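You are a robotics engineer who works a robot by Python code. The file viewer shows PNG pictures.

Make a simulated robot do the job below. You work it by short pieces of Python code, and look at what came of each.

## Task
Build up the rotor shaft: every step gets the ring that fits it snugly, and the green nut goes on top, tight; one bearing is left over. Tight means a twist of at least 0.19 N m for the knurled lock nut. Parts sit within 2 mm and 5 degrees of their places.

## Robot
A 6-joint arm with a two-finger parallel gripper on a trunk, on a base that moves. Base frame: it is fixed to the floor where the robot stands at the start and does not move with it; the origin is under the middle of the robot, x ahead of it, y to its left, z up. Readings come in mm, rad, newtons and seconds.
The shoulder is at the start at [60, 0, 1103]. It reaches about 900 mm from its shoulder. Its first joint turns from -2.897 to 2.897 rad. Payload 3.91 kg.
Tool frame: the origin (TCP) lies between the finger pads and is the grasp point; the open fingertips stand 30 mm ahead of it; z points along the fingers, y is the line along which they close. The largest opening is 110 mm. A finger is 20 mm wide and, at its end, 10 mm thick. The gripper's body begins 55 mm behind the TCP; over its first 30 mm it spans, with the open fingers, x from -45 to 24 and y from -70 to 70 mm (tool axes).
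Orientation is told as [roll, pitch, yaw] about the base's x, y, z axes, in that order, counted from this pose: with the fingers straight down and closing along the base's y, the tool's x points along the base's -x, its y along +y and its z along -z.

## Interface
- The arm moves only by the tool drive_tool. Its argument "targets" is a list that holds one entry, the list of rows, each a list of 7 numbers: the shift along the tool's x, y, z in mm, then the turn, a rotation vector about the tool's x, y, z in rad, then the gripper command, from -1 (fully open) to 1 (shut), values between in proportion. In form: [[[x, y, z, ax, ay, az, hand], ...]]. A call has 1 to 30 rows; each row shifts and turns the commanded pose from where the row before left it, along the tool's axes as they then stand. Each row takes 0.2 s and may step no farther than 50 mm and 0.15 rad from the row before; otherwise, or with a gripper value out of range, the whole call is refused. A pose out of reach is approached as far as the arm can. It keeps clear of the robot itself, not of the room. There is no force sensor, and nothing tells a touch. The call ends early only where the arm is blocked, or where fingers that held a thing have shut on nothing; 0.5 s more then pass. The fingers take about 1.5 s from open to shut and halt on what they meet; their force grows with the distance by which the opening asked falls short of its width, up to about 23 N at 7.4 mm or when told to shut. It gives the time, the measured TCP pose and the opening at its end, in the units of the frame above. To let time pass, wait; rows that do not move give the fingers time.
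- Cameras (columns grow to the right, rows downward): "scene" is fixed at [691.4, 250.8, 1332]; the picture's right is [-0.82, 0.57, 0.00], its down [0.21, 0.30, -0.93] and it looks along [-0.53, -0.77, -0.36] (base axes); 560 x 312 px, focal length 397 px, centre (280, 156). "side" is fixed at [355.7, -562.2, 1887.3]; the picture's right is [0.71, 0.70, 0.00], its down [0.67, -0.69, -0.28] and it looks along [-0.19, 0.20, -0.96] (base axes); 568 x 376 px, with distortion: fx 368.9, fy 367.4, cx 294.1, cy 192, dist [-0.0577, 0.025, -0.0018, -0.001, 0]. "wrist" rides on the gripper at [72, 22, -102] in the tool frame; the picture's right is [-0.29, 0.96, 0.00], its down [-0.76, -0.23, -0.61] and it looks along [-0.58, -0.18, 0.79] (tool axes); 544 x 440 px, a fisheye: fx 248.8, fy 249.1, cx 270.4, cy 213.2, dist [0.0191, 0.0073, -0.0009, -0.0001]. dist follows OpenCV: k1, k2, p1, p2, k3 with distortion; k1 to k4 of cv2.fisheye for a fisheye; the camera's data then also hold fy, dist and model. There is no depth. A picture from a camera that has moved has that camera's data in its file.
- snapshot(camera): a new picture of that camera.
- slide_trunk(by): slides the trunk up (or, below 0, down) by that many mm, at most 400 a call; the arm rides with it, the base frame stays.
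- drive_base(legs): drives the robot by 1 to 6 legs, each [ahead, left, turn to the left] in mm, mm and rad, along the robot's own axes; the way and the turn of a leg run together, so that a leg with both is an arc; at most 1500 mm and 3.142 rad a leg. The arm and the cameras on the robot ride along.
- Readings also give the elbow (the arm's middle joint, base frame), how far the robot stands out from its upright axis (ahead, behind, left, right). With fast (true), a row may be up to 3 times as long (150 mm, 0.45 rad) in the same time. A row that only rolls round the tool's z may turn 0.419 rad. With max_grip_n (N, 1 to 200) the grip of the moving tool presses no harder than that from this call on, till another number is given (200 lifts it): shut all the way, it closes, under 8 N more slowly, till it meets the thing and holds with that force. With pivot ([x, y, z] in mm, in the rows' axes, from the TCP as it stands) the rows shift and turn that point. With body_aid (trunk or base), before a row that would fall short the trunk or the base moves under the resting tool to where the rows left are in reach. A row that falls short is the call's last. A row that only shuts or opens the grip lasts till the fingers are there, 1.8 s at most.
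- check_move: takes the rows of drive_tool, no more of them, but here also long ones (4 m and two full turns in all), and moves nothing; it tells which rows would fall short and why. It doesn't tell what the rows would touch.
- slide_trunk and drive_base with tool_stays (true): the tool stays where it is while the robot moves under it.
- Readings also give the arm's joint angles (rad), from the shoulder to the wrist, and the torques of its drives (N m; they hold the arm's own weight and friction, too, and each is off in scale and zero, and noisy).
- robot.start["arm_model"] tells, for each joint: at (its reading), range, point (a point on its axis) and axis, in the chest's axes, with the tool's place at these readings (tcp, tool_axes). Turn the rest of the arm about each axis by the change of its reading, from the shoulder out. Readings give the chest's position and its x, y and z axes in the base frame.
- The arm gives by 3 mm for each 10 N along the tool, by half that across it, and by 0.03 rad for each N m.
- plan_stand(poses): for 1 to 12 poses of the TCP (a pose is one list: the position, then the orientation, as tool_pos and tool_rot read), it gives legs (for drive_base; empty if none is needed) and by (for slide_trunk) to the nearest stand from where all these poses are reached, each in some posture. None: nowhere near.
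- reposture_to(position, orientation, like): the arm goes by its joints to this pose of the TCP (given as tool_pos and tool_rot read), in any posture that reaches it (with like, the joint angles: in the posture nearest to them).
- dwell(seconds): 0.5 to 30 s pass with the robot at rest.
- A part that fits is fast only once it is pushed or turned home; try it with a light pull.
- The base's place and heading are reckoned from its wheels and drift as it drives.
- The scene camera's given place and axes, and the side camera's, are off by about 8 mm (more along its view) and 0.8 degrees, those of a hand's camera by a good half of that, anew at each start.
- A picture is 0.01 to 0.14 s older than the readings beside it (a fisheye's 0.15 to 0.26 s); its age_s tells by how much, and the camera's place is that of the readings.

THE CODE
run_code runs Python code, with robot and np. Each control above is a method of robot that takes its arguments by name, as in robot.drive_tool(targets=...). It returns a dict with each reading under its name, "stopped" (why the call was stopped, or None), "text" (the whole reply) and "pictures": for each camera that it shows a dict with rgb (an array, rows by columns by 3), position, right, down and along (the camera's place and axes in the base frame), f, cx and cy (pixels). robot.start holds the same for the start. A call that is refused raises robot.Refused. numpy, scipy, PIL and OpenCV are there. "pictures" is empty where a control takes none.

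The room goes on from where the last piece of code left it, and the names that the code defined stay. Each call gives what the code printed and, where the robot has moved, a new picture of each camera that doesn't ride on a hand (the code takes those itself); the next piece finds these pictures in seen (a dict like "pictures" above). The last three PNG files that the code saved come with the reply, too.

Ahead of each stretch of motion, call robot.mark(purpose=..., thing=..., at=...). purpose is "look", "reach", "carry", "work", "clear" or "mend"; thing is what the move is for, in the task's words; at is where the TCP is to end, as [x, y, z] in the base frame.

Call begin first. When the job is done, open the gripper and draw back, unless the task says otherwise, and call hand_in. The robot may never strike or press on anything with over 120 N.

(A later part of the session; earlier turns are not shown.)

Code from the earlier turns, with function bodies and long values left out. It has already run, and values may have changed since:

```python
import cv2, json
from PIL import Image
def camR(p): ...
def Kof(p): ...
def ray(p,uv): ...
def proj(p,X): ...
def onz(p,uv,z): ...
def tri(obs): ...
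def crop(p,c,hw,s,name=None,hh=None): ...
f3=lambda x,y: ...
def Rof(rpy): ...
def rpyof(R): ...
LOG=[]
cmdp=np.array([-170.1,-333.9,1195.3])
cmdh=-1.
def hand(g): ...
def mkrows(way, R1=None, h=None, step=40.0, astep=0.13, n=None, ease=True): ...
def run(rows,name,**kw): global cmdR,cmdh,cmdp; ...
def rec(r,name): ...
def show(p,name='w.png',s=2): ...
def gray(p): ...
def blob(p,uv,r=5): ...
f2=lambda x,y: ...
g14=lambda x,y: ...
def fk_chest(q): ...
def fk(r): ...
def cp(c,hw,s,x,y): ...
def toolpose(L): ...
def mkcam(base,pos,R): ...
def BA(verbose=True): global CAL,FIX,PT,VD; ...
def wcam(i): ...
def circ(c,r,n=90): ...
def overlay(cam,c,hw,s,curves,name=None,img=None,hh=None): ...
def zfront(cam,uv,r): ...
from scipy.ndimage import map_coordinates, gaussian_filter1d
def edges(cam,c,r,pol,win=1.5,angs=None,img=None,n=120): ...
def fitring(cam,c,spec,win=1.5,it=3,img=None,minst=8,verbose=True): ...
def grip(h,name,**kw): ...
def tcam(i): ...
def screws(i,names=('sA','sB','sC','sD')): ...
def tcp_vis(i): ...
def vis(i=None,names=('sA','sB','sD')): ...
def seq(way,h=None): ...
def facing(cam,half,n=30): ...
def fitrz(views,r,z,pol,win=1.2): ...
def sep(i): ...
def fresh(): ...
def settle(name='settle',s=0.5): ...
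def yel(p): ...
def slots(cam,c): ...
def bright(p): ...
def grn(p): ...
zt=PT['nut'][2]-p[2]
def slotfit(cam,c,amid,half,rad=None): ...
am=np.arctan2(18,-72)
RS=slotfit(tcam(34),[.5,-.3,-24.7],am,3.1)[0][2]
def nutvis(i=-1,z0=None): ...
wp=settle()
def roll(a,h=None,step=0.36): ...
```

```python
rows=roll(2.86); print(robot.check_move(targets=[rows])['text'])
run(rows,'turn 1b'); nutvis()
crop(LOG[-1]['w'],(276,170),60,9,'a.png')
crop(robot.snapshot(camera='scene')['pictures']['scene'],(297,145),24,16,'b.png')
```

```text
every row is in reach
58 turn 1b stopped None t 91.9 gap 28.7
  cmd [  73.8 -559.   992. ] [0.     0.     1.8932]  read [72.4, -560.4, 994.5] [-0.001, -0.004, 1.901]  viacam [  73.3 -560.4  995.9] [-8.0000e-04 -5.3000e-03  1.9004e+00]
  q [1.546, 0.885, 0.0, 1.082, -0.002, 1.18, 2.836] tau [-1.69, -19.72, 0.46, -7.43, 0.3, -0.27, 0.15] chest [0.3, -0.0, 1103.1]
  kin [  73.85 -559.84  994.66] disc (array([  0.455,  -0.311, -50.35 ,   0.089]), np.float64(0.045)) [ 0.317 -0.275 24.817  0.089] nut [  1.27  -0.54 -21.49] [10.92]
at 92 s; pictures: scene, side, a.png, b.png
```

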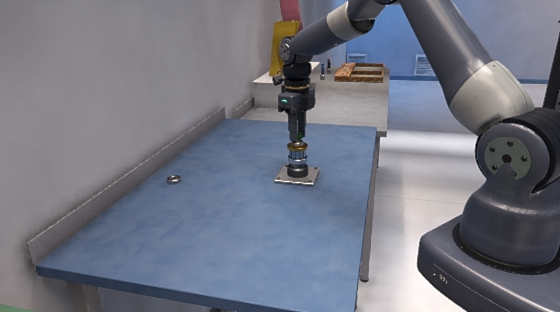

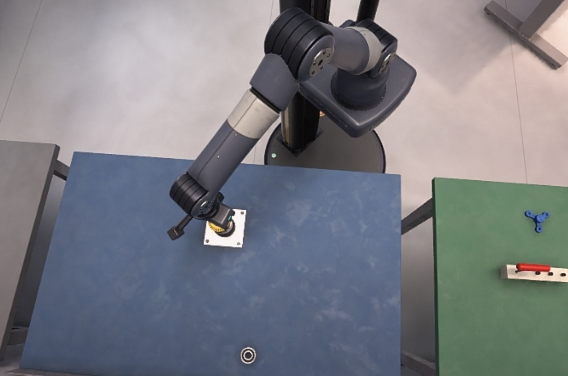

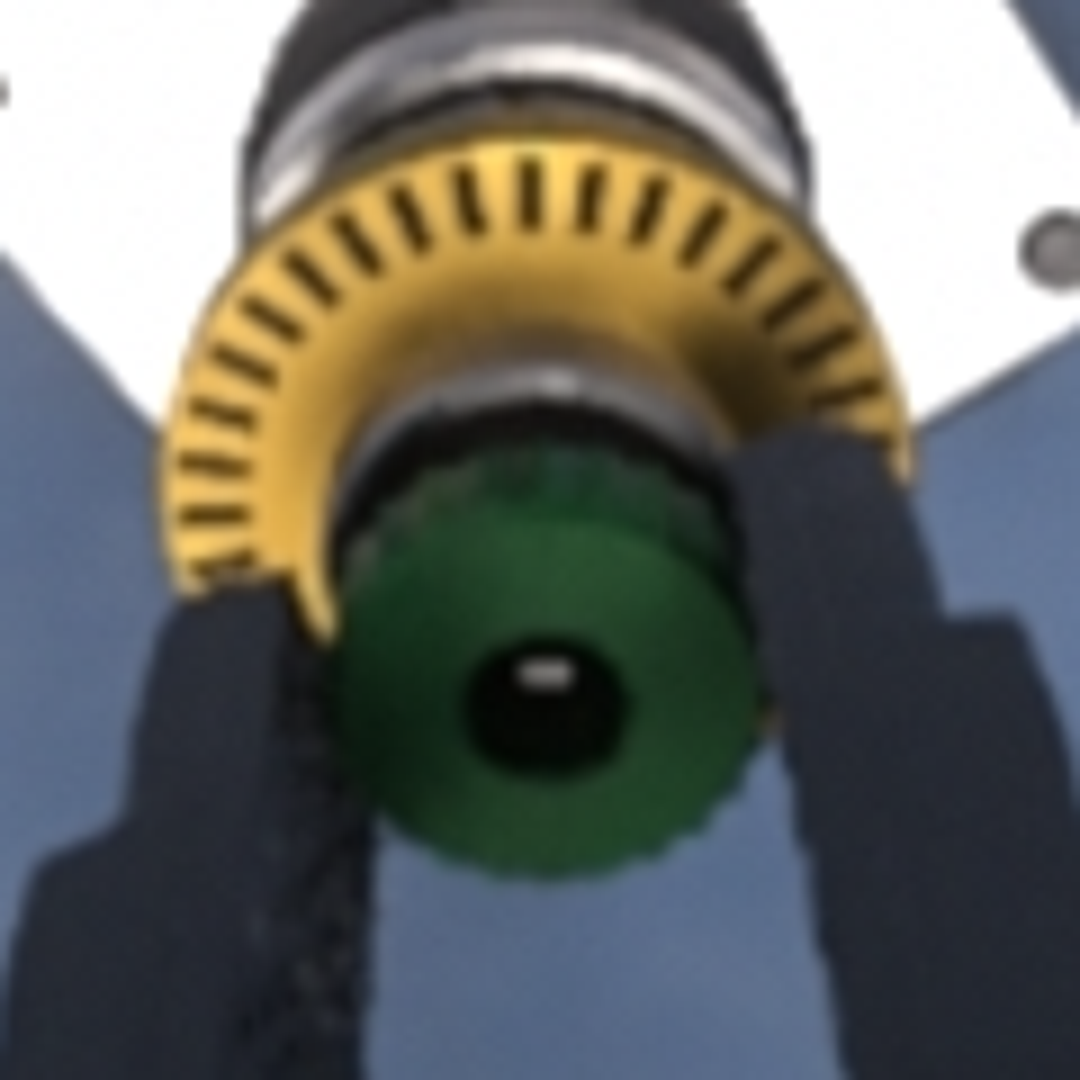

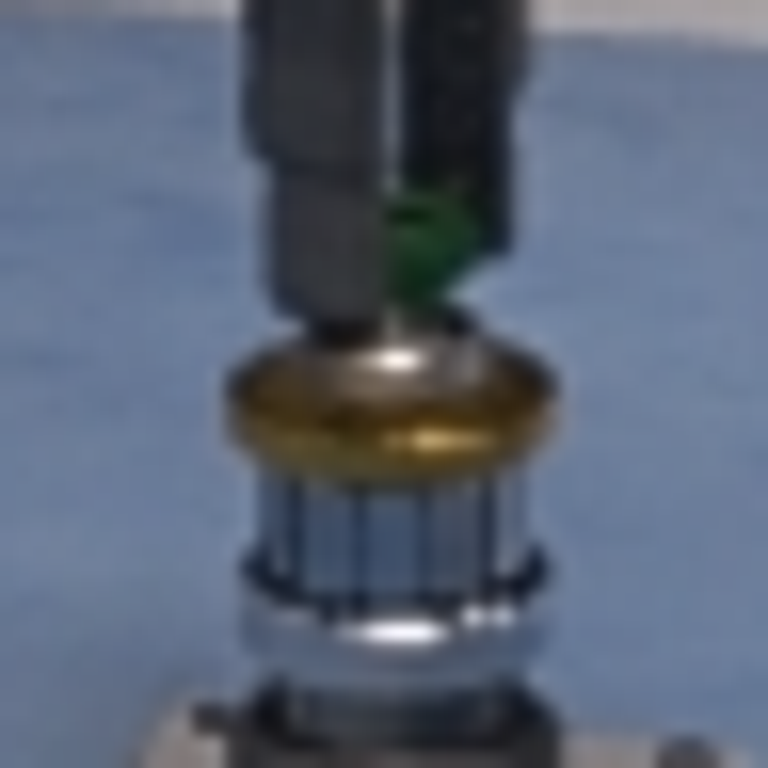

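```python
run(seq([[73.9,-559.2,z] for z in [994.5,996.3,996.3]]),'nut pull'); settle(); nutvis()
```

```text
59 nut pull stopped None t 92.6 gap 28.7
  cmd [  73.9 -559.2  996.3] [0.     0.     1.8932]  read [72.4, -560.5, 994.5] [-0.002, -0.007, 1.897]  viacam [  73.9 -560.3  994.8] [-7.0000e-04 -7.4000e-03  1.8959e+00]
  q [1.548, 0.883, 0.0, 1.082, -0.002, 1.182, 2.84] tau [-0.99, -24.58, 0.31, -8.95, 0.04, 0.18, 0.13] chest [-0.2, -0.9, 1103.6]
60 settle stopped None t 93.1 gap 28.7
  cmd [  73.9 -559.2  996.3] [0.     0.     1.8932]  read [72.4, -560.5, 994.5] [-0.002, -0.007, 1.897]  viacam [  73.9 -560.3  994.9] [-1.2000e-03 -7.4000e-03  1.8962e+00]
  q [1.548, 0.883, 0.0, 1.082, -0.002, 1.182, 2.838] tau [-0.98, -25.31, 0.23, -9.48, 0.15, -0.1, 0.12] chest [-0.2, -0.8, 1103.7]
  kin [  73.14 -559.67  995.05] disc (array([  0.479,  -0.362, -50.465,   0.125]), np.float64(0.081)) [ 0.47  -0.36  24.861  0.125] nut [  1.2   -0.47 -21.49] [10.9]
at 93 s; pictures: scene, side
```

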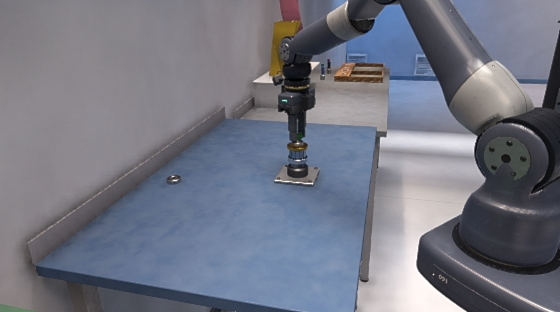

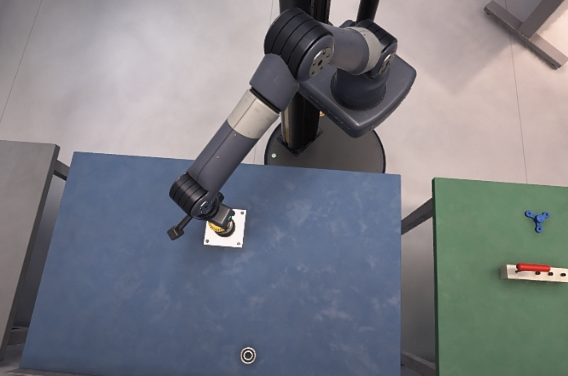

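```python
def stroke(name,back=5.66,fwd=5.66,dz=1.4):
    robot.mark(purpose='reach',thing='green nut',at=[74.0,-559.8,float(cmdp[2])])
    run([[0,0,0,0,0,0,hand(40)]]+roll(-back,hand(40),0.41),name+' back'); nutvis()
    if LOG[-1]['r']['stopped']: return
    robot.mark(purpose='work',thing='green nut',at=[74.0,-559.8,float(cmdp[2]-dz)])
    run([[0,0,0,0,0,0,1],[0,0,dz,0,0,0,1]]+roll(fwd,1),name); nutvis()
    crop(LOG[-1]['w'],(276,170),60,9,'a.png')
    crop(robot.snapshot(camera='scene')['pictures']['scene'],(297,145),24,16,'b.png')
stroke('turn 2')
```

```text
61 turn 2 back stopped None t 96.8 gap 39.5
  cmd [  73.9 -559.2  996.3] [0.   0.   1.27]  read [73.6, -559.7, 994.7] [0.0, 0.001, 1.273]  viacam [  75.1 -559.8  996.8] [-1.0000e-03  6.0000e-04  1.2732e+00]
  q [1.546, 0.878, 0.0, 1.091, -0.002, 1.171, -2.819] tau [0.47, -23.47, 0.46, -7.58, -0.09, 0.04, 0.08] chest [0.0, -0.7, 1103.8]
  kin [  74.27 -559.13  995.47] disc (array([  0.606,  -0.359, -52.358,   0.099]), np.float64(0.072)) [-0.091 -0.184 24.628  0.099] nut [ -0.12  -0.11 -21.49] [10.57]
62 turn 2 stopped None t 101.3 gap 28.5
  cmd [  73.9 -559.2  994.9] [0.     0.     1.8932]  read [72.3, -560.0, 995.2] [0.002, -0.004, 1.888]  viacam [  73.9 -558.7  995.1] [ 1.3000e-03 -3.1000e-03  1.8902e+00]
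  q [1.546, 0.88, 0.0, 1.087, -0.003, 1.175, 2.848] tau [-1.0, -21.75, 0.77, -7.24, -0.05, 0.11, 0.14] chest [-0.1, -0.5, 1103.8]
  kin [  73.8  -559.31  995.39] disc (array([  0.343,  -0.347, -50.781,   0.057]), np.float64(0.078)) [ 0.347 -0.348 24.866  0.057] nut [ -0.05  -0.09 -21.49] [11.04]
at 101 s; pictures: scene, side, a.png, b.png
```

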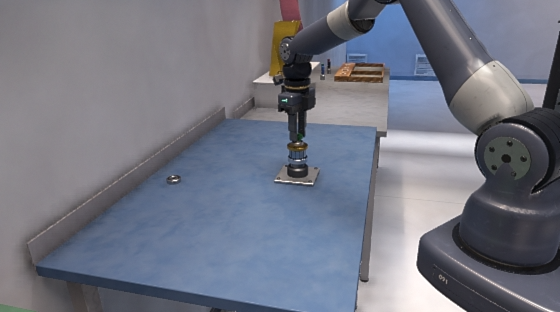

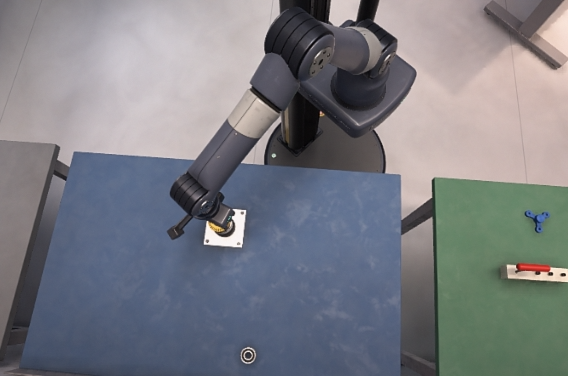

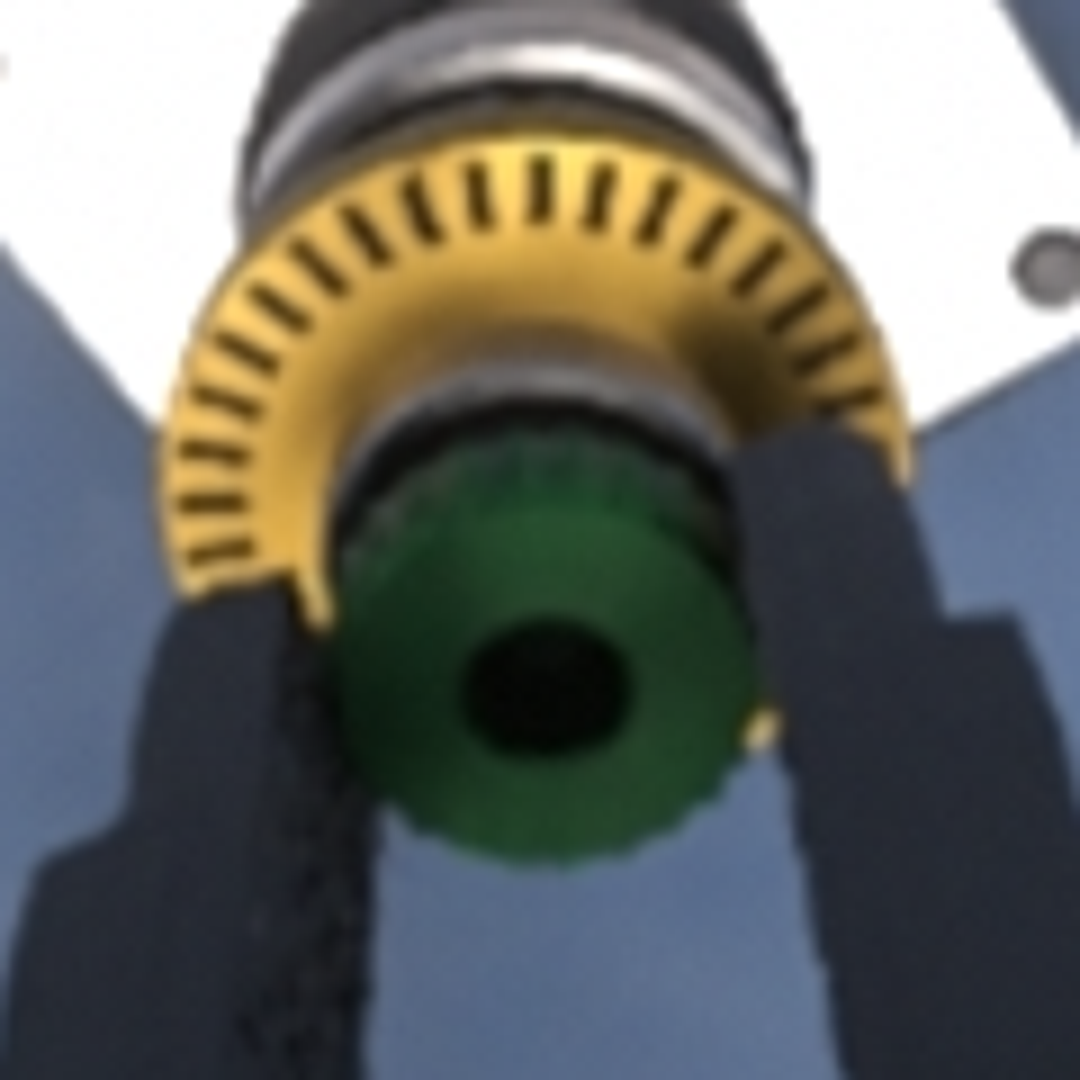

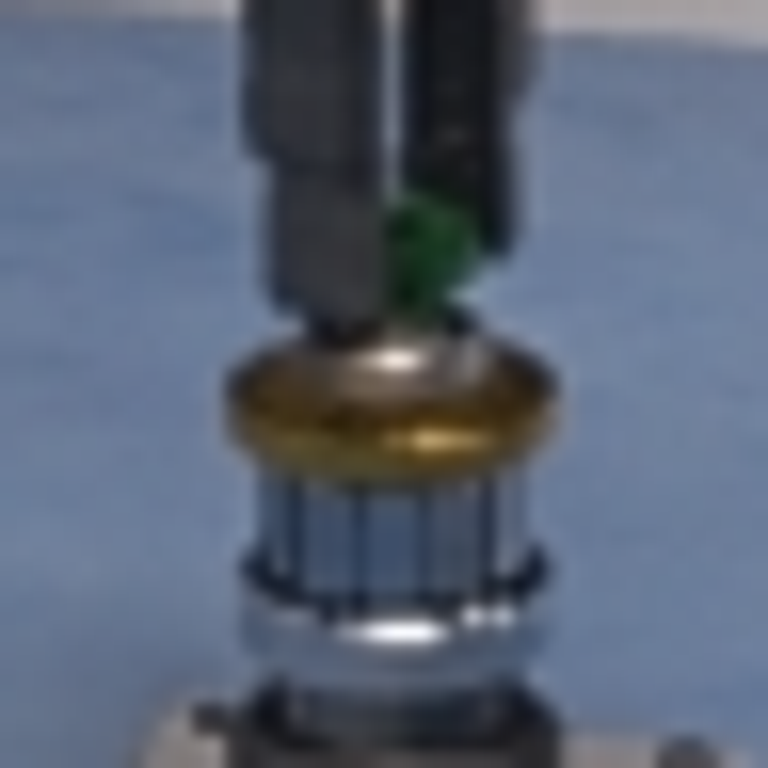

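```python
def nuth(i=-1):
    tc=tcam(i); p=toolpose(LOG[i])[0]
    d=slotfit(tc,[.5,0,944.5-p[2]],am+.15,1.15,RS)[0]
    cn,rs=fitring(tc,[0.3,-.3,zt],[(5.5,1)],win=2.2,minst=4,img=grn(tc),verbose=False)
    o=tc['position']; t=np.linalg.norm(d[:2]-o[:2])/np.linalg.norm(cn[:2]-o[:2]); z=o[2]+t*(cn[2]-o[2])
    return round(z-d[2],2),round(z,2)
stroke('turn 3',dz=1.5)
print([(i,nuth(i)) for i in [56,57,58,60,61,62,63,64]])
```

```text
63 turn 3 back stopped None t 105.0 gap 39.6
  cmd [  73.9 -559.2  994.9] [0.   0.   1.27]  read [73.3, -561.2, 994.5] [0.001, -0.003, 1.271]  viacam [  74.4 -561.8  995.7] [ 2.0000e-04 -3.0000e-03  1.2693e+00]
  q [1.548, 0.885, 0.0, 1.079, 0.0, 1.18, -2.817] tau [-0.69, -22.98, 0.45, -7.84, -0.19, 0.17, 0.12] chest [-0.1, -0.7, 1103.8]
  kin [  73.62 -560.88  995.04] disc (array([  0.71 ,  -0.311, -50.273,   0.095]), np.float64(0.09)) [ 0.789 -0.33  24.89   0.095] nut [  0.38  -0.23 -21.49] [10.83]
64 turn 3 stopped None t 109.2 gap 28.9
  cmd [  73.9 -559.2  993.4] [0.     0.     1.8932]  read [71.4, -561.1, 993.5] [0.003, -0.001, 1.894]  viacam [  74.5 -559.8  994.1] [ 0.0019 -0.0021  1.8903]
  q [1.546, 0.881, 0.0, 1.089, -0.002, 1.171, 2.845] tau [-0.94, -21.95, 0.64, -7.32, -0.01, -0.04, 0.06] chest [-0.2, -0.5, 1103.8]
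  kin [  73.9  -559.63  994.18] disc (array([ 4.030e-01, -3.590e-01, -4.926e+01,  3.800e-02]), np.float64(0.053)) [ 0.555 -0.397 24.916  0.038] nut [ -0.12   0.09 -21.49] [10.83]
[(56, (np.float64(31.47), np.float64(-20.87))), (57, (np.float64(30.53), np.float64(-20.32))), (58, (np.float64(30.25), np.float64(-20.1))), (60, (np.float64(30.18), np.float64(-20.29))), (61, (np.float64(29.6), np.float64(-22.76))), (62, (np.float64(28.56), np.float64(-22.22))), (63, (np.float64(28.21), np.float64(-22.06))), (64, (np.float64(26.73), np.float64(-22.53)))]
at 109 s; pictures: scene, side, a.png, b.png
```

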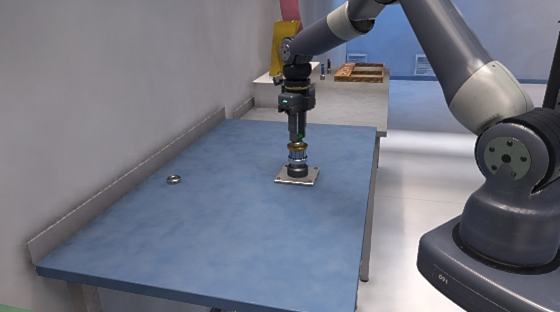

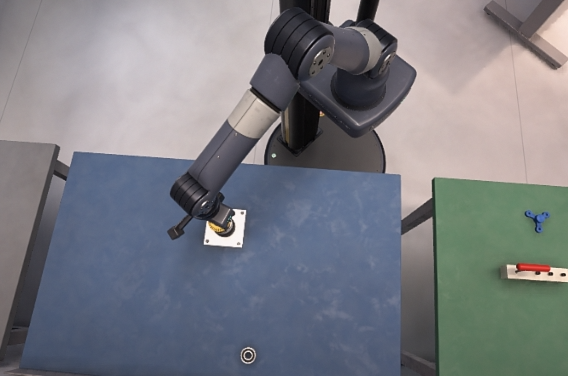

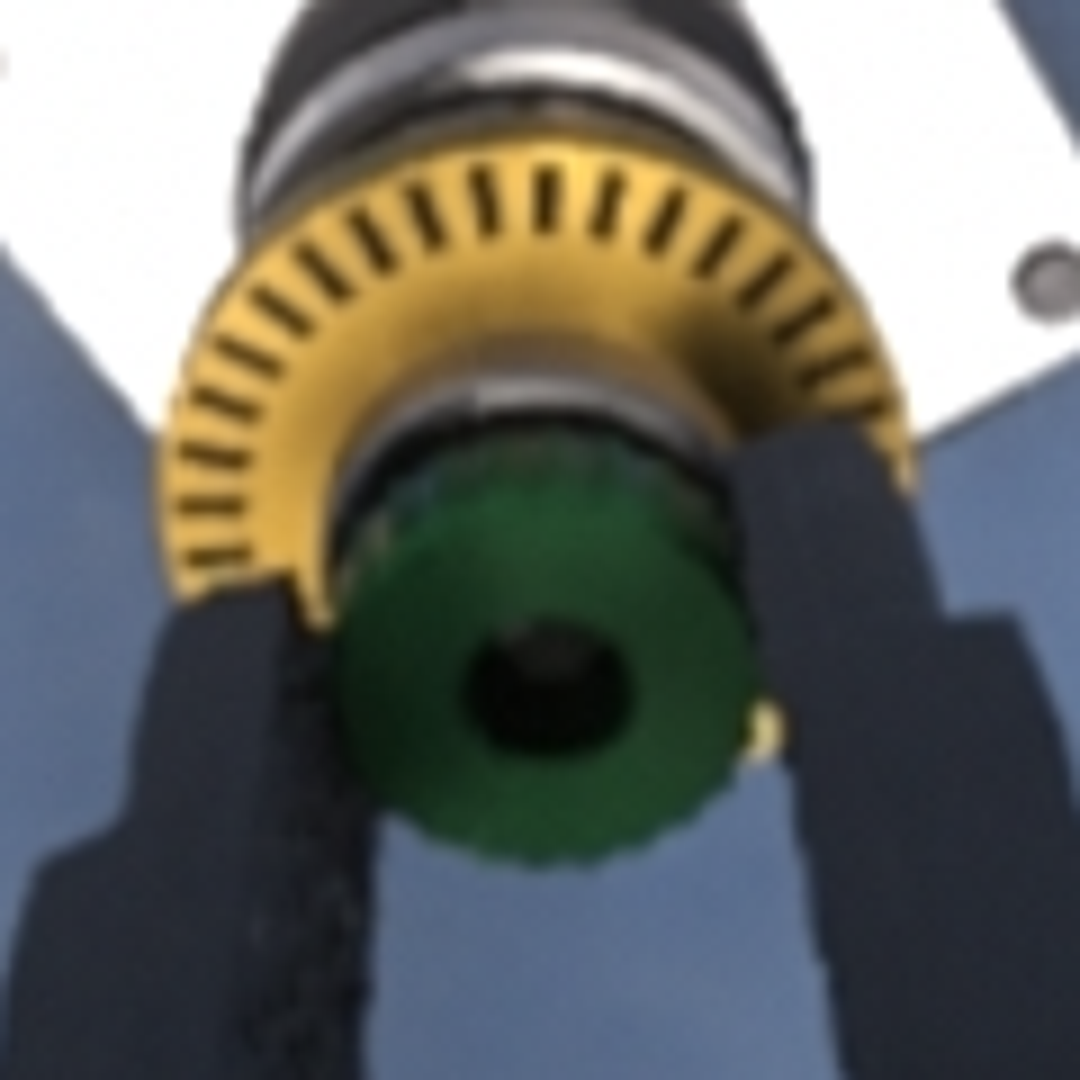

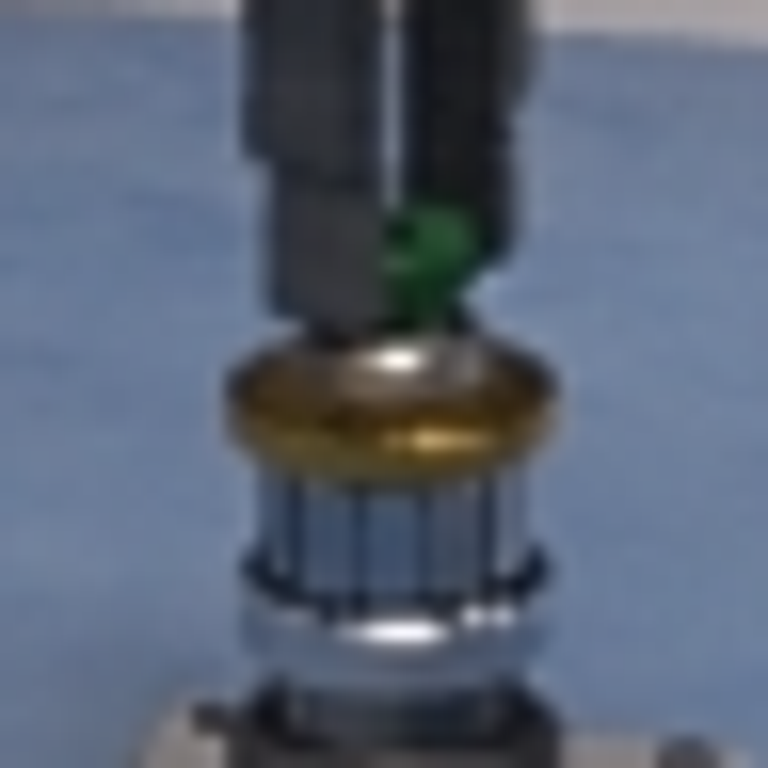

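```python
stroke('turn 4a',fwd=3.2,dz=1.7)
print(nuth())
if LOG[-1]['r']['joint torques'][6]<0.23:
    run(roll(2.46,1),'turn 4b'); nutvis(); print(nuth())
    crop(LOG[-1]['w'],(276,170),60,9,'a.png')
    crop(robot.snapshot(camera='scene')['pictures']['scene'],(297,145),24,16,'b.png')
```

```text
65 turn 4a back stopped None t 112.9 gap 39.3
  cmd [  73.9 -559.2  993.4] [0.   0.   1.27]  read [72.4, -560.5, 993.3] [0.001, -0.002, 1.27]  viacam [  74.4 -560.2  993.9] [ 1.2000e-03 -4.1000e-03  1.2689e+00]
  q [1.546, 0.885, 0.0, 1.084, 0.0, 1.175, -2.815] tau [0.0, -23.45, 0.43, -7.46, -0.05, -0.01, 0.11] chest [-0.1, -0.7, 1103.8]
  kin [  74.27 -559.97  993.55] disc (array([  1.039,   0.683, -48.891,   0.088]), np.float64(0.1)) [ 1.066  0.677 24.873  0.088] nut [  0.85   1.01 -21.49] [11.24]
66 turn 4a stopped None t 115.8 gap 28.5
  cmd [  73.9 -559.2  991.7] [ 0.    0.   -1.93]  read [72.1, -560.4, 992.9] [-0.003, -0.005, -1.925]  viacam [  74.8 -560.5  992.4] [-0.0023 -0.004  -1.9262]
  q [1.545, 0.881, 0.0, 1.093, -0.005, 1.162, 0.384] tau [-1.89, -20.96, 0.62, -6.32, 0.23, 0.28, 0.13] chest [-0.3, -0.5, 1103.8]
  kin [  74.06 -559.93  993.02] disc (array([ 8.2700e-01,  1.7000e-02, -4.8429e+01,  2.8000e-02]), np.float64(0.058)) [8.2000e-01 1.9000e-02 2.4862e+01 2.8000e-02] nut [  0.32   0.05 -21.49] [10.94]
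(np.float64(26.13), np.float64(-22.3))
67 turn 4b stopped None t 117.6 gap 28.5
  cmd [  73.9 -559.2  991.7] [0.     0.     1.8932]  read [73.0, -560.5, 991.6] [-0.002, -0.002, 1.889]  viacam [  73.6 -560.8  993.3] [-0.0026 -0.0032  1.8909]
  q [1.548, 0.885, 0.0, 1.086, 0.002, 1.171, 2.843] tau [-0.97, -22.35, 0.25, -7.11, 0.05, 0.04, 0.12] chest [-0.2, -0.5, 1103.8]
  kin [  73.76 -560.17  992.87] disc (array([  0.858,  -0.299, -48.109,   0.105]), np.float64(0.036)) [ 0.936 -0.318 24.89   0.105] nut [  0.1   -0.1  -21.49] [10.98]
(np.float64(25.31), np.float64(-22.8))
at 118 s; pictures: scene, side, a.png, b.png
```

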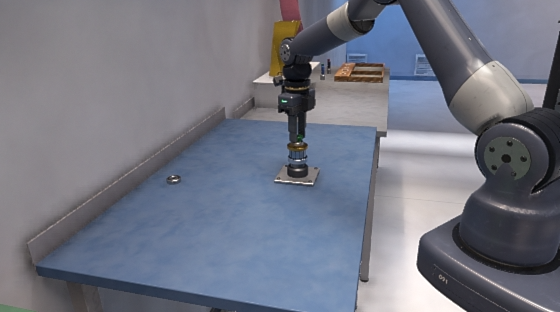

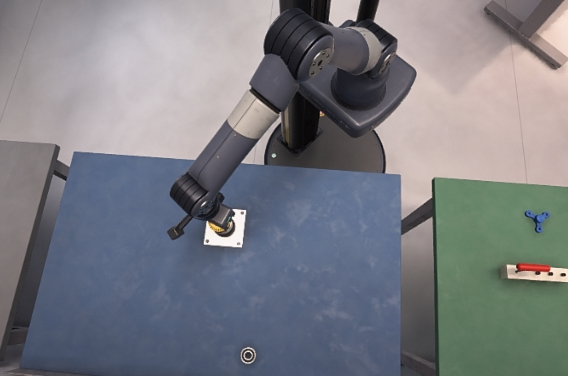

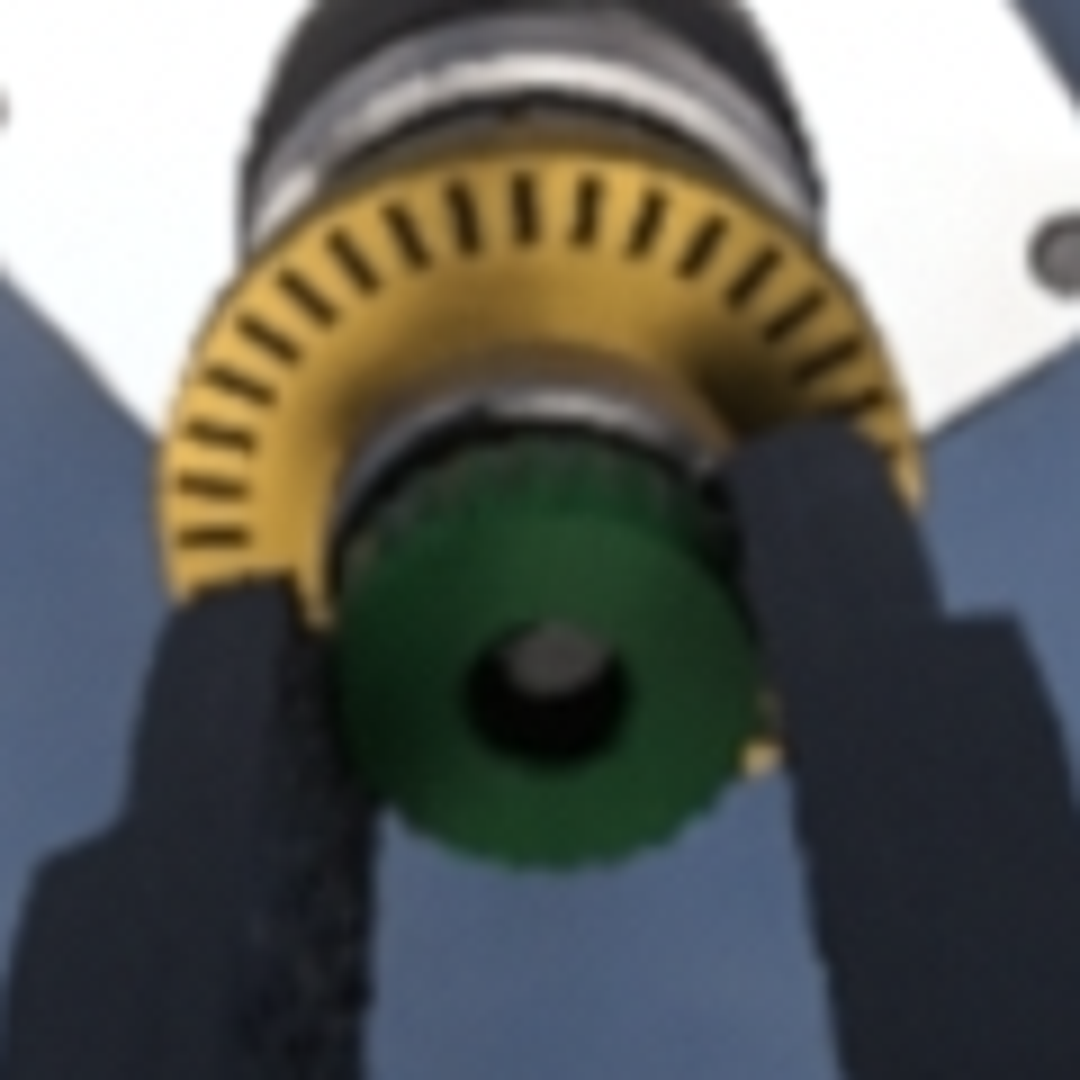

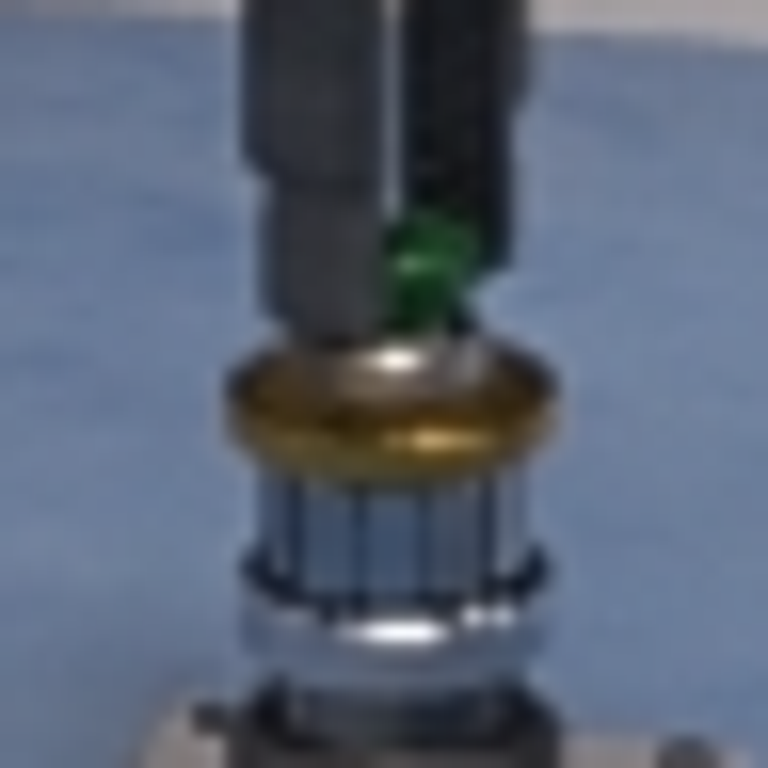

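```python
stroke('turn 5a',fwd=1.46,dz=1.6)
print(nuth())
for k in range(3):
    if LOG[-1]['r']['joint torques'][6]>0.23 or LOG[-1]['r']['stopped']: break
    run(roll(1.4,1),'turn 5'+'bcd'[k]); nutvis(); print(nuth())
crop(LOG[-1]['w'],(276,170),60,9,'a.png')
crop(robot.snapshot(camera='scene')['pictures']['scene'],(297,145),24,16,'b.png')
```

```text
68 turn 5a back stopped None t 121.5 gap 39.6
  cmd [  73.9 -559.2  991.7] [0.   0.   1.27]  read [73.5, -560.9, 991.3] [0.004, -0.002, 1.266]  viacam [  75.  -560.   993.3] [ 0.0035 -0.0047  1.2672]
  q [1.546, 0.887, 0.0, 1.086, -0.002, 1.173, -2.813] tau [0.11, -22.51, 0.47, -7.98, -0.09, 0.15, 0.04] chest [-0.1, -0.7, 1103.8]
  kin [  74.25 -559.63  991.95] disc (array([ 1.1700e-01, -4.6000e-02, -4.6891e+01,  6.6000e-02]), np.float64(0.092)) [ 0.343 -0.104 24.943  0.066] nut [ -0.13   0.18 -21.49] [11.02]
69 turn 5a stopped None t 123.6 gap 29.1
  cmd [  73.9 -559.2  990.1] [ 0.    0.   -0.19]  read [71.5, -561.9, 990.9] [0.003, -0.001, -0.196]  viacam [  73.2 -561.5  992.4] [ 1.200e-03  1.000e-04 -1.958e-01]
  q [1.548, 0.887, 0.0, 1.089, 0.002, 1.166, -1.353] tau [-0.64, -21.8, 0.42, -7.5, 0.18, 0.11, 0.12] chest [-0.3, -0.6, 1103.7]
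  kin [  73.42 -560.25  991.18] disc (array([  1.426,  -0.222, -46.496,   0.102]), np.float64(0.063)) [ 1.467 -0.233 24.877  0.102] nut [  1.53  -0.43 -21.49] [10.54]
(np.float64(25.23), np.float64(-21.27))
70 turn 5b stopped None t 124.7 gap 28.6
  cmd [  73.9 -559.2  990.1] [ 0.    0.   -1.59]  read [71.9, -561.5, 990.5] [-0.003, -0.001, -1.589]  viacam [  73.7 -559.8  990.6] [-5.1000e-03 -1.0000e-04 -1.5897e+00]
  q [1.545, 0.883, 0.0, 1.096, -0.005, 1.161, 0.045] tau [-1.54, -23.15, 0.53, -7.47, 0.47, 0.23, 0.27] chest [-0.3, -0.7, 1103.7]
  kin [  73.85 -559.19  990.94] disc (array([ 1.2780e+00, -2.0000e-03, -4.6155e+01,  6.9000e-02]), np.float64(0.073)) [ 1.368 -0.025 24.895  0.069] nut [  1.5   -0.2  -21.49] [11.13]
(np.float64(25.11), np.float64(-21.05))
at 125 s; pictures: scene, side, a.png, b.png
```

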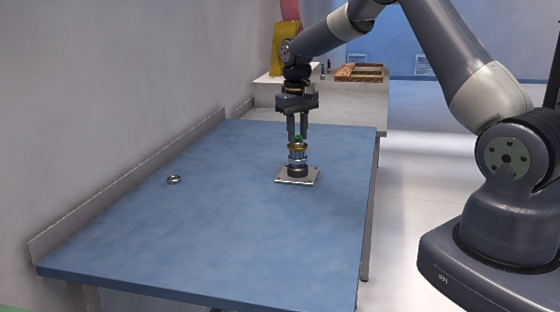

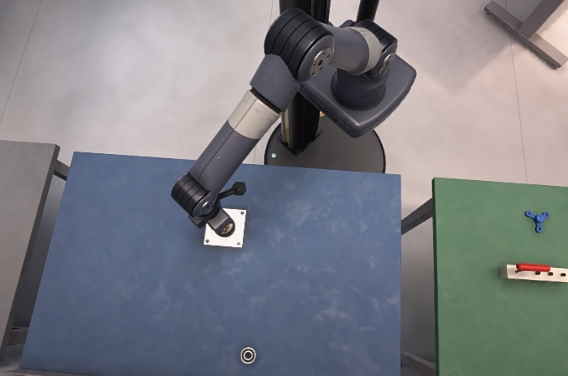

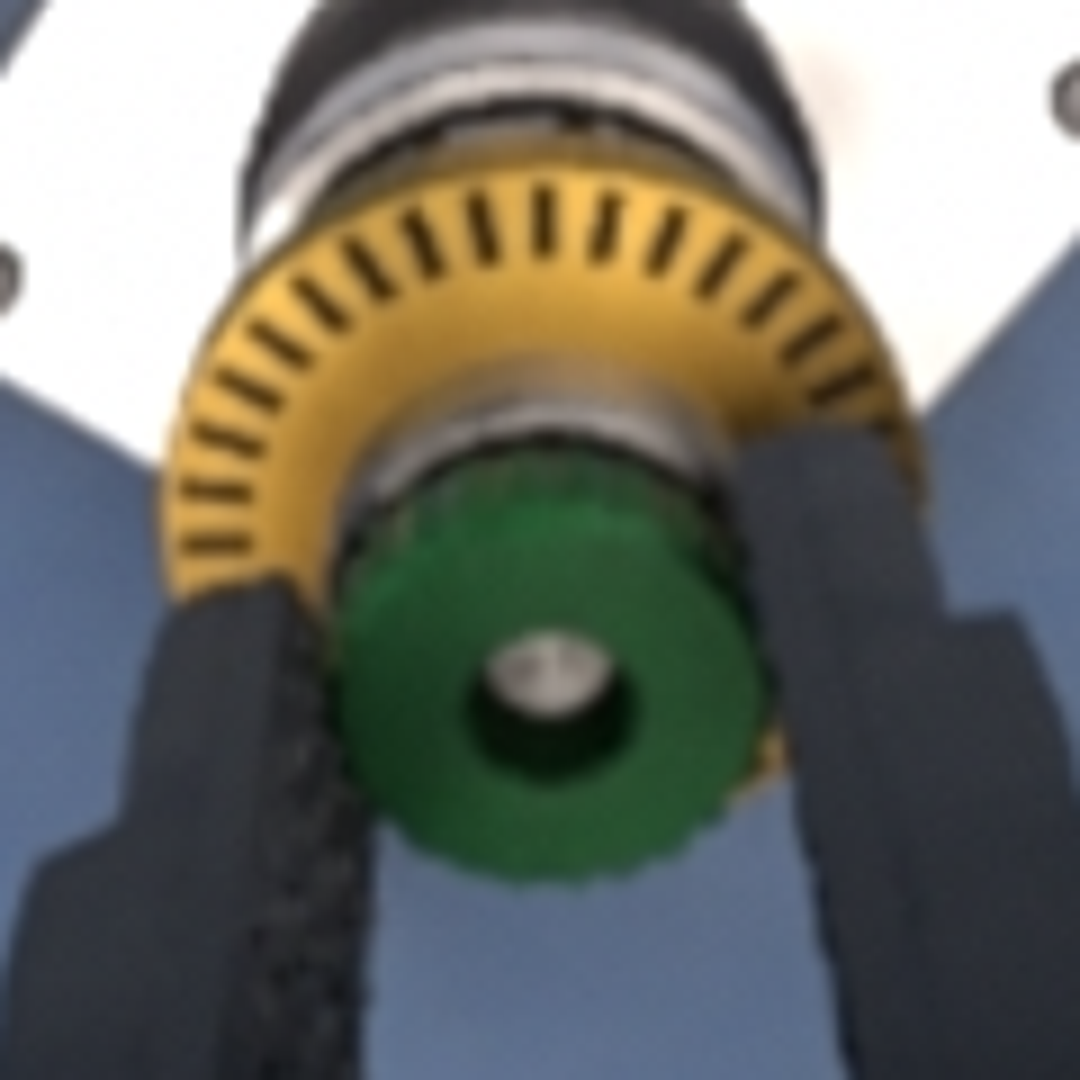

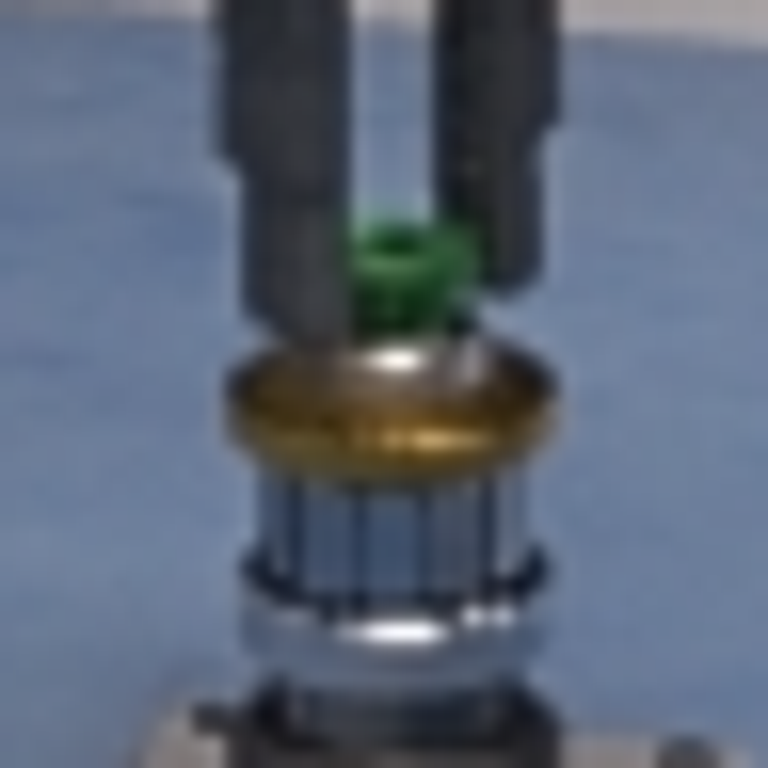

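```python
free=[L['r']['joint torques'][6] for L in LOG[:55]]; print('baseline',np.mean(free),np.std(free))
def tq(n=2):
    v=[LOG[-1]['r']['joint torques'][6]]
    for k in range(n): r=robot.dwell(seconds=0.5); v.append(r['joint torques'][6])
    rec(r,'rest'); print('  TORQUE',v,np.mean(v)-np.mean(free))
run(roll(0.5,1,0.125),'tighten 1'); tq(2); nutvis(); print(nuth())
crop(bright(LOG[-1]['w']),(276,183),36,14,'a.png')
crop(bright(LOG[70]['w']),(276,183),36,14,'b.png')
```

```text
baseline 0.06909090909090909 0.03946334212786376
71 tighten 1 stopped None t 125.9 gap 28.6
  cmd [  73.9 -559.2  990.1] [ 0.    0.   -2.09]  read [72.8, -559.8, 990.1] [0.0, -0.001, -2.091]  viacam [  74.5 -557.8  991. ] [-3.5000e-03 -5.0000e-04 -2.0896e+00]
  q [1.546, 0.885, 0.0, 1.096, -0.002, 1.162, 0.546] tau [-0.85, -23.58, 0.52, -7.79, 0.22, 0.09, 0.25] chest [-0.2, -0.7, 1103.7]
72 rest stopped None t 126.9 gap 28.5
  cmd [  73.9 -559.2  990.1] [ 0.    0.   -2.09]  read [72.8, -559.8, 990.1] [0.0, -0.001, -2.091]  viacam [  74.5 -557.8  991. ] [-3.30e-03 -3.00e-04 -2.09e+00]
  q [1.546, 0.885, 0.0, 1.096, -0.002, 1.161, 0.546] tau [-0.66, -23.66, 0.5, -8.14, 0.1, 0.14, 0.17] chest [-0.2, -0.7, 1103.8]
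  TORQUE [0.25, 0.19, 0.17] 0.13424242424242425
  kin [  74.08 -558.48  990.14] disc (array([  2.237,  -0.072, -46.194,   0.102]), np.float64(0.063)) [1.9130e+00 8.0000e-03 2.4757e+01 1.0200e-01] nut [  2.18  -0.35 -21.49] [11.25]
(np.float64(24.72), np.float64(-21.48))
at 127 s; pictures: scene, side, a.png, b.png
```

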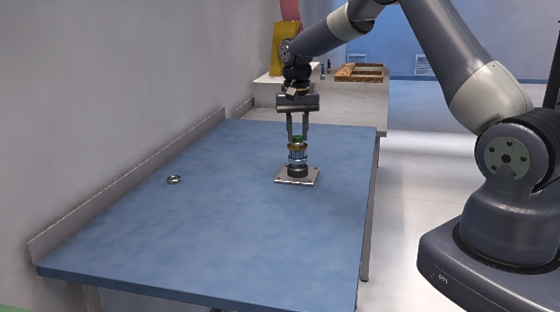

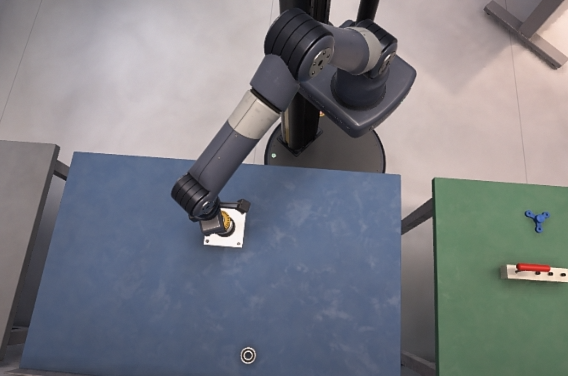

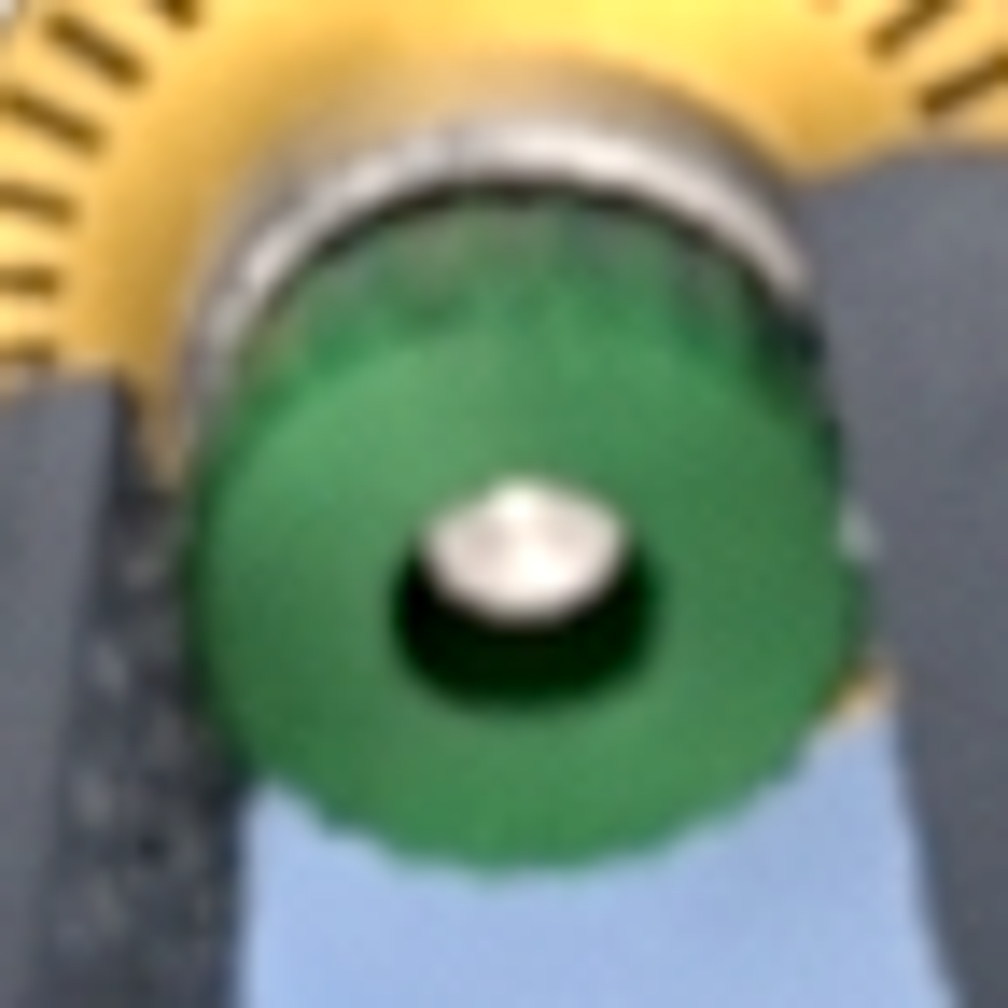

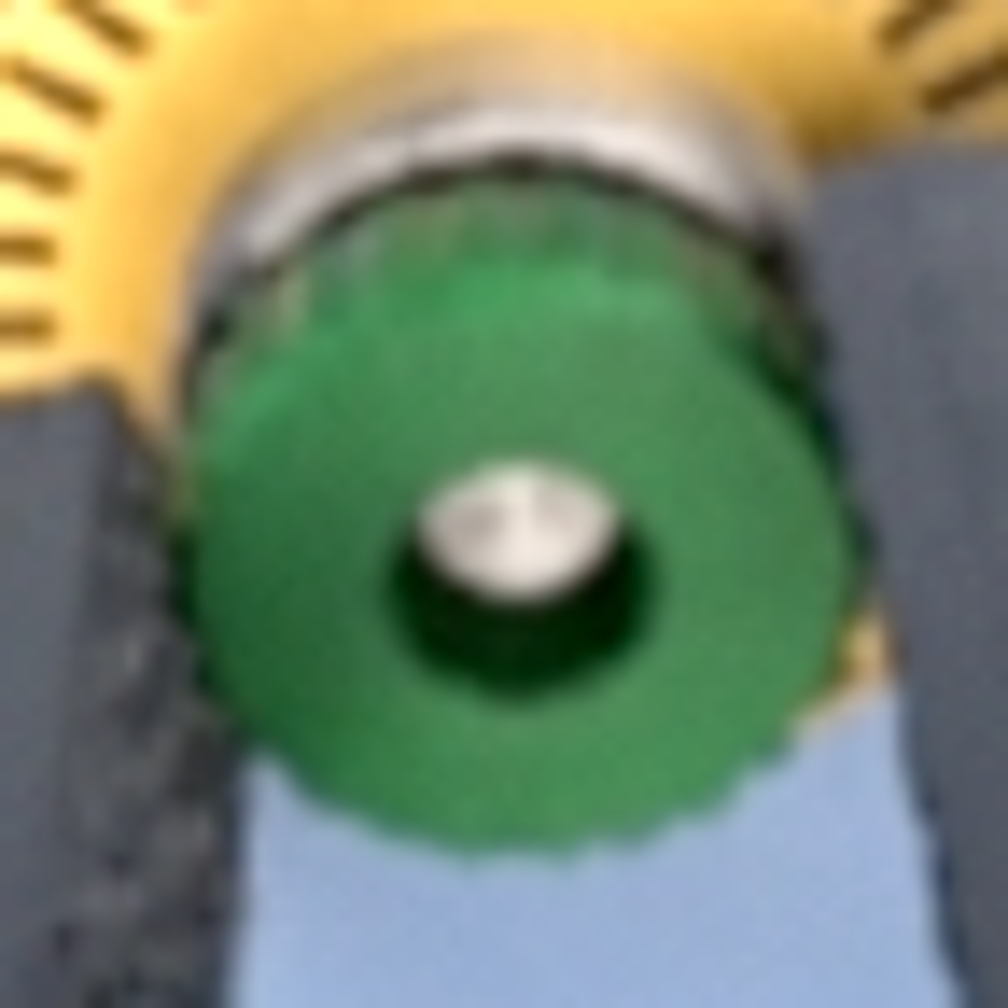

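```python
def knurl(i):
    tc=tcam(i); cn,rs=fitring(tc,[0.8,-.3,zt],[(5.5,1,am+np.pi+np.linspace(-2,2,60))],win=2.4,minst=3,img=grn(tc),verbose=False)
    a=am+np.pi+np.linspace(-.85,.85,170); rr=np.arange(12,17,.05); B=tc['rgb'][...,2].astype(float); out=[]
    for ai in a:
        uv=proj(tc,np.c_[cn[0]+rr*np.cos(ai),cn[1]+rr*np.sin(ai),np.full(len(rr),zt)]); v=map_coordinates(B[150:240,230:330],(uv-[230,150]).T[::-1],order=3)
        f=np.clip((v[-8:].mean()-v)/(v[-8:].mean()-v[:8].mean()),0,1); out.append(12+f.sum()*.05)
    out=np.array(out); out-=np.polyval(np.polyfit(a-a.mean(),out,4),a-a.mean()); return a,out
ids=[56,57,58,60,66,67,69,70,71,72]; K={i:knurl(i) for i in ids}
ns=np.arange(12,50); pw=sum(np.array([abs((K[i][1]*np.exp(-1j*n*K[i][0])).mean())**2 for n in ns]) for i in ids); NK=ns[pw.argmax()]; print(NK,dict(zip(ns.tolist(),(pw*1e3).round(1).tolist())))
def kph(i,n=None):
    a,o=knurl(i); z=(o*np.exp(-1j*(n or NK)*a)).mean(); return round(abs(z),3),round(np.degrees(np.angle(z)))
for i in ids: print(i,LOG[i]['name'],kph(i))
im=np.full((1000,900,3),255,np.uint8)
for j,i in enumerate(ids):
    cv2.polylines(im,[np.c_[40+np.arange(170)*5,50+j*100-K[i][1]*120].astype(np.int32)],False,(0,0,0)); cv2.putText(im,str(i),(2,50+j*100),0,.6,(255,0,0))
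Image.fromarray(im).save('a.png')
```

```text
23 {12: 6.3, 13: 5.3, 14: 3.9, 15: 4.8, 16: 6.6, 17: 6.3, 18: 4.5, 19: 3.8, 20: 6.2, 21: 14.1, 22: 28.3, 23: 40.9, 24: 38.8, 25: 21.4, 26: 4.7, 27: 1.7, 28: 6.3, 29: 6.5, 30: 2.5, 31: 1.5, 32: 3.7, 33: 4.0, 34: 2.0, 35: 1.3, 36: 1.9, 37: 1.7, 38: 1.0, 39: 1.1, 40: 1.3, 41: 0.8, 42: 0.7, 43: 1.2, 44: 1.2, 45: 0.7, 46: 0.8, 47: 1.2, 48: 0.9, 49: 0.4}
56 settle (np.float64(0.046), -39)
57 turn 1a (np.float64(0.049), -14)
58 turn 1b (np.float64(0.052), -39)
60 settle (np.float64(0.046), -27)
66 turn 4a (np.float64(0.067), -81)
67 turn 4b (np.float64(0.066), -118)
69 turn 5a (np.float64(0.074), 125)
70 turn 5b (np.float64(0.08), -139)
71 tighten 1 (np.float64(0.078), -130)
72 rest (np.float64(0.069), 152)
at 127 s; pictures: a.png
```

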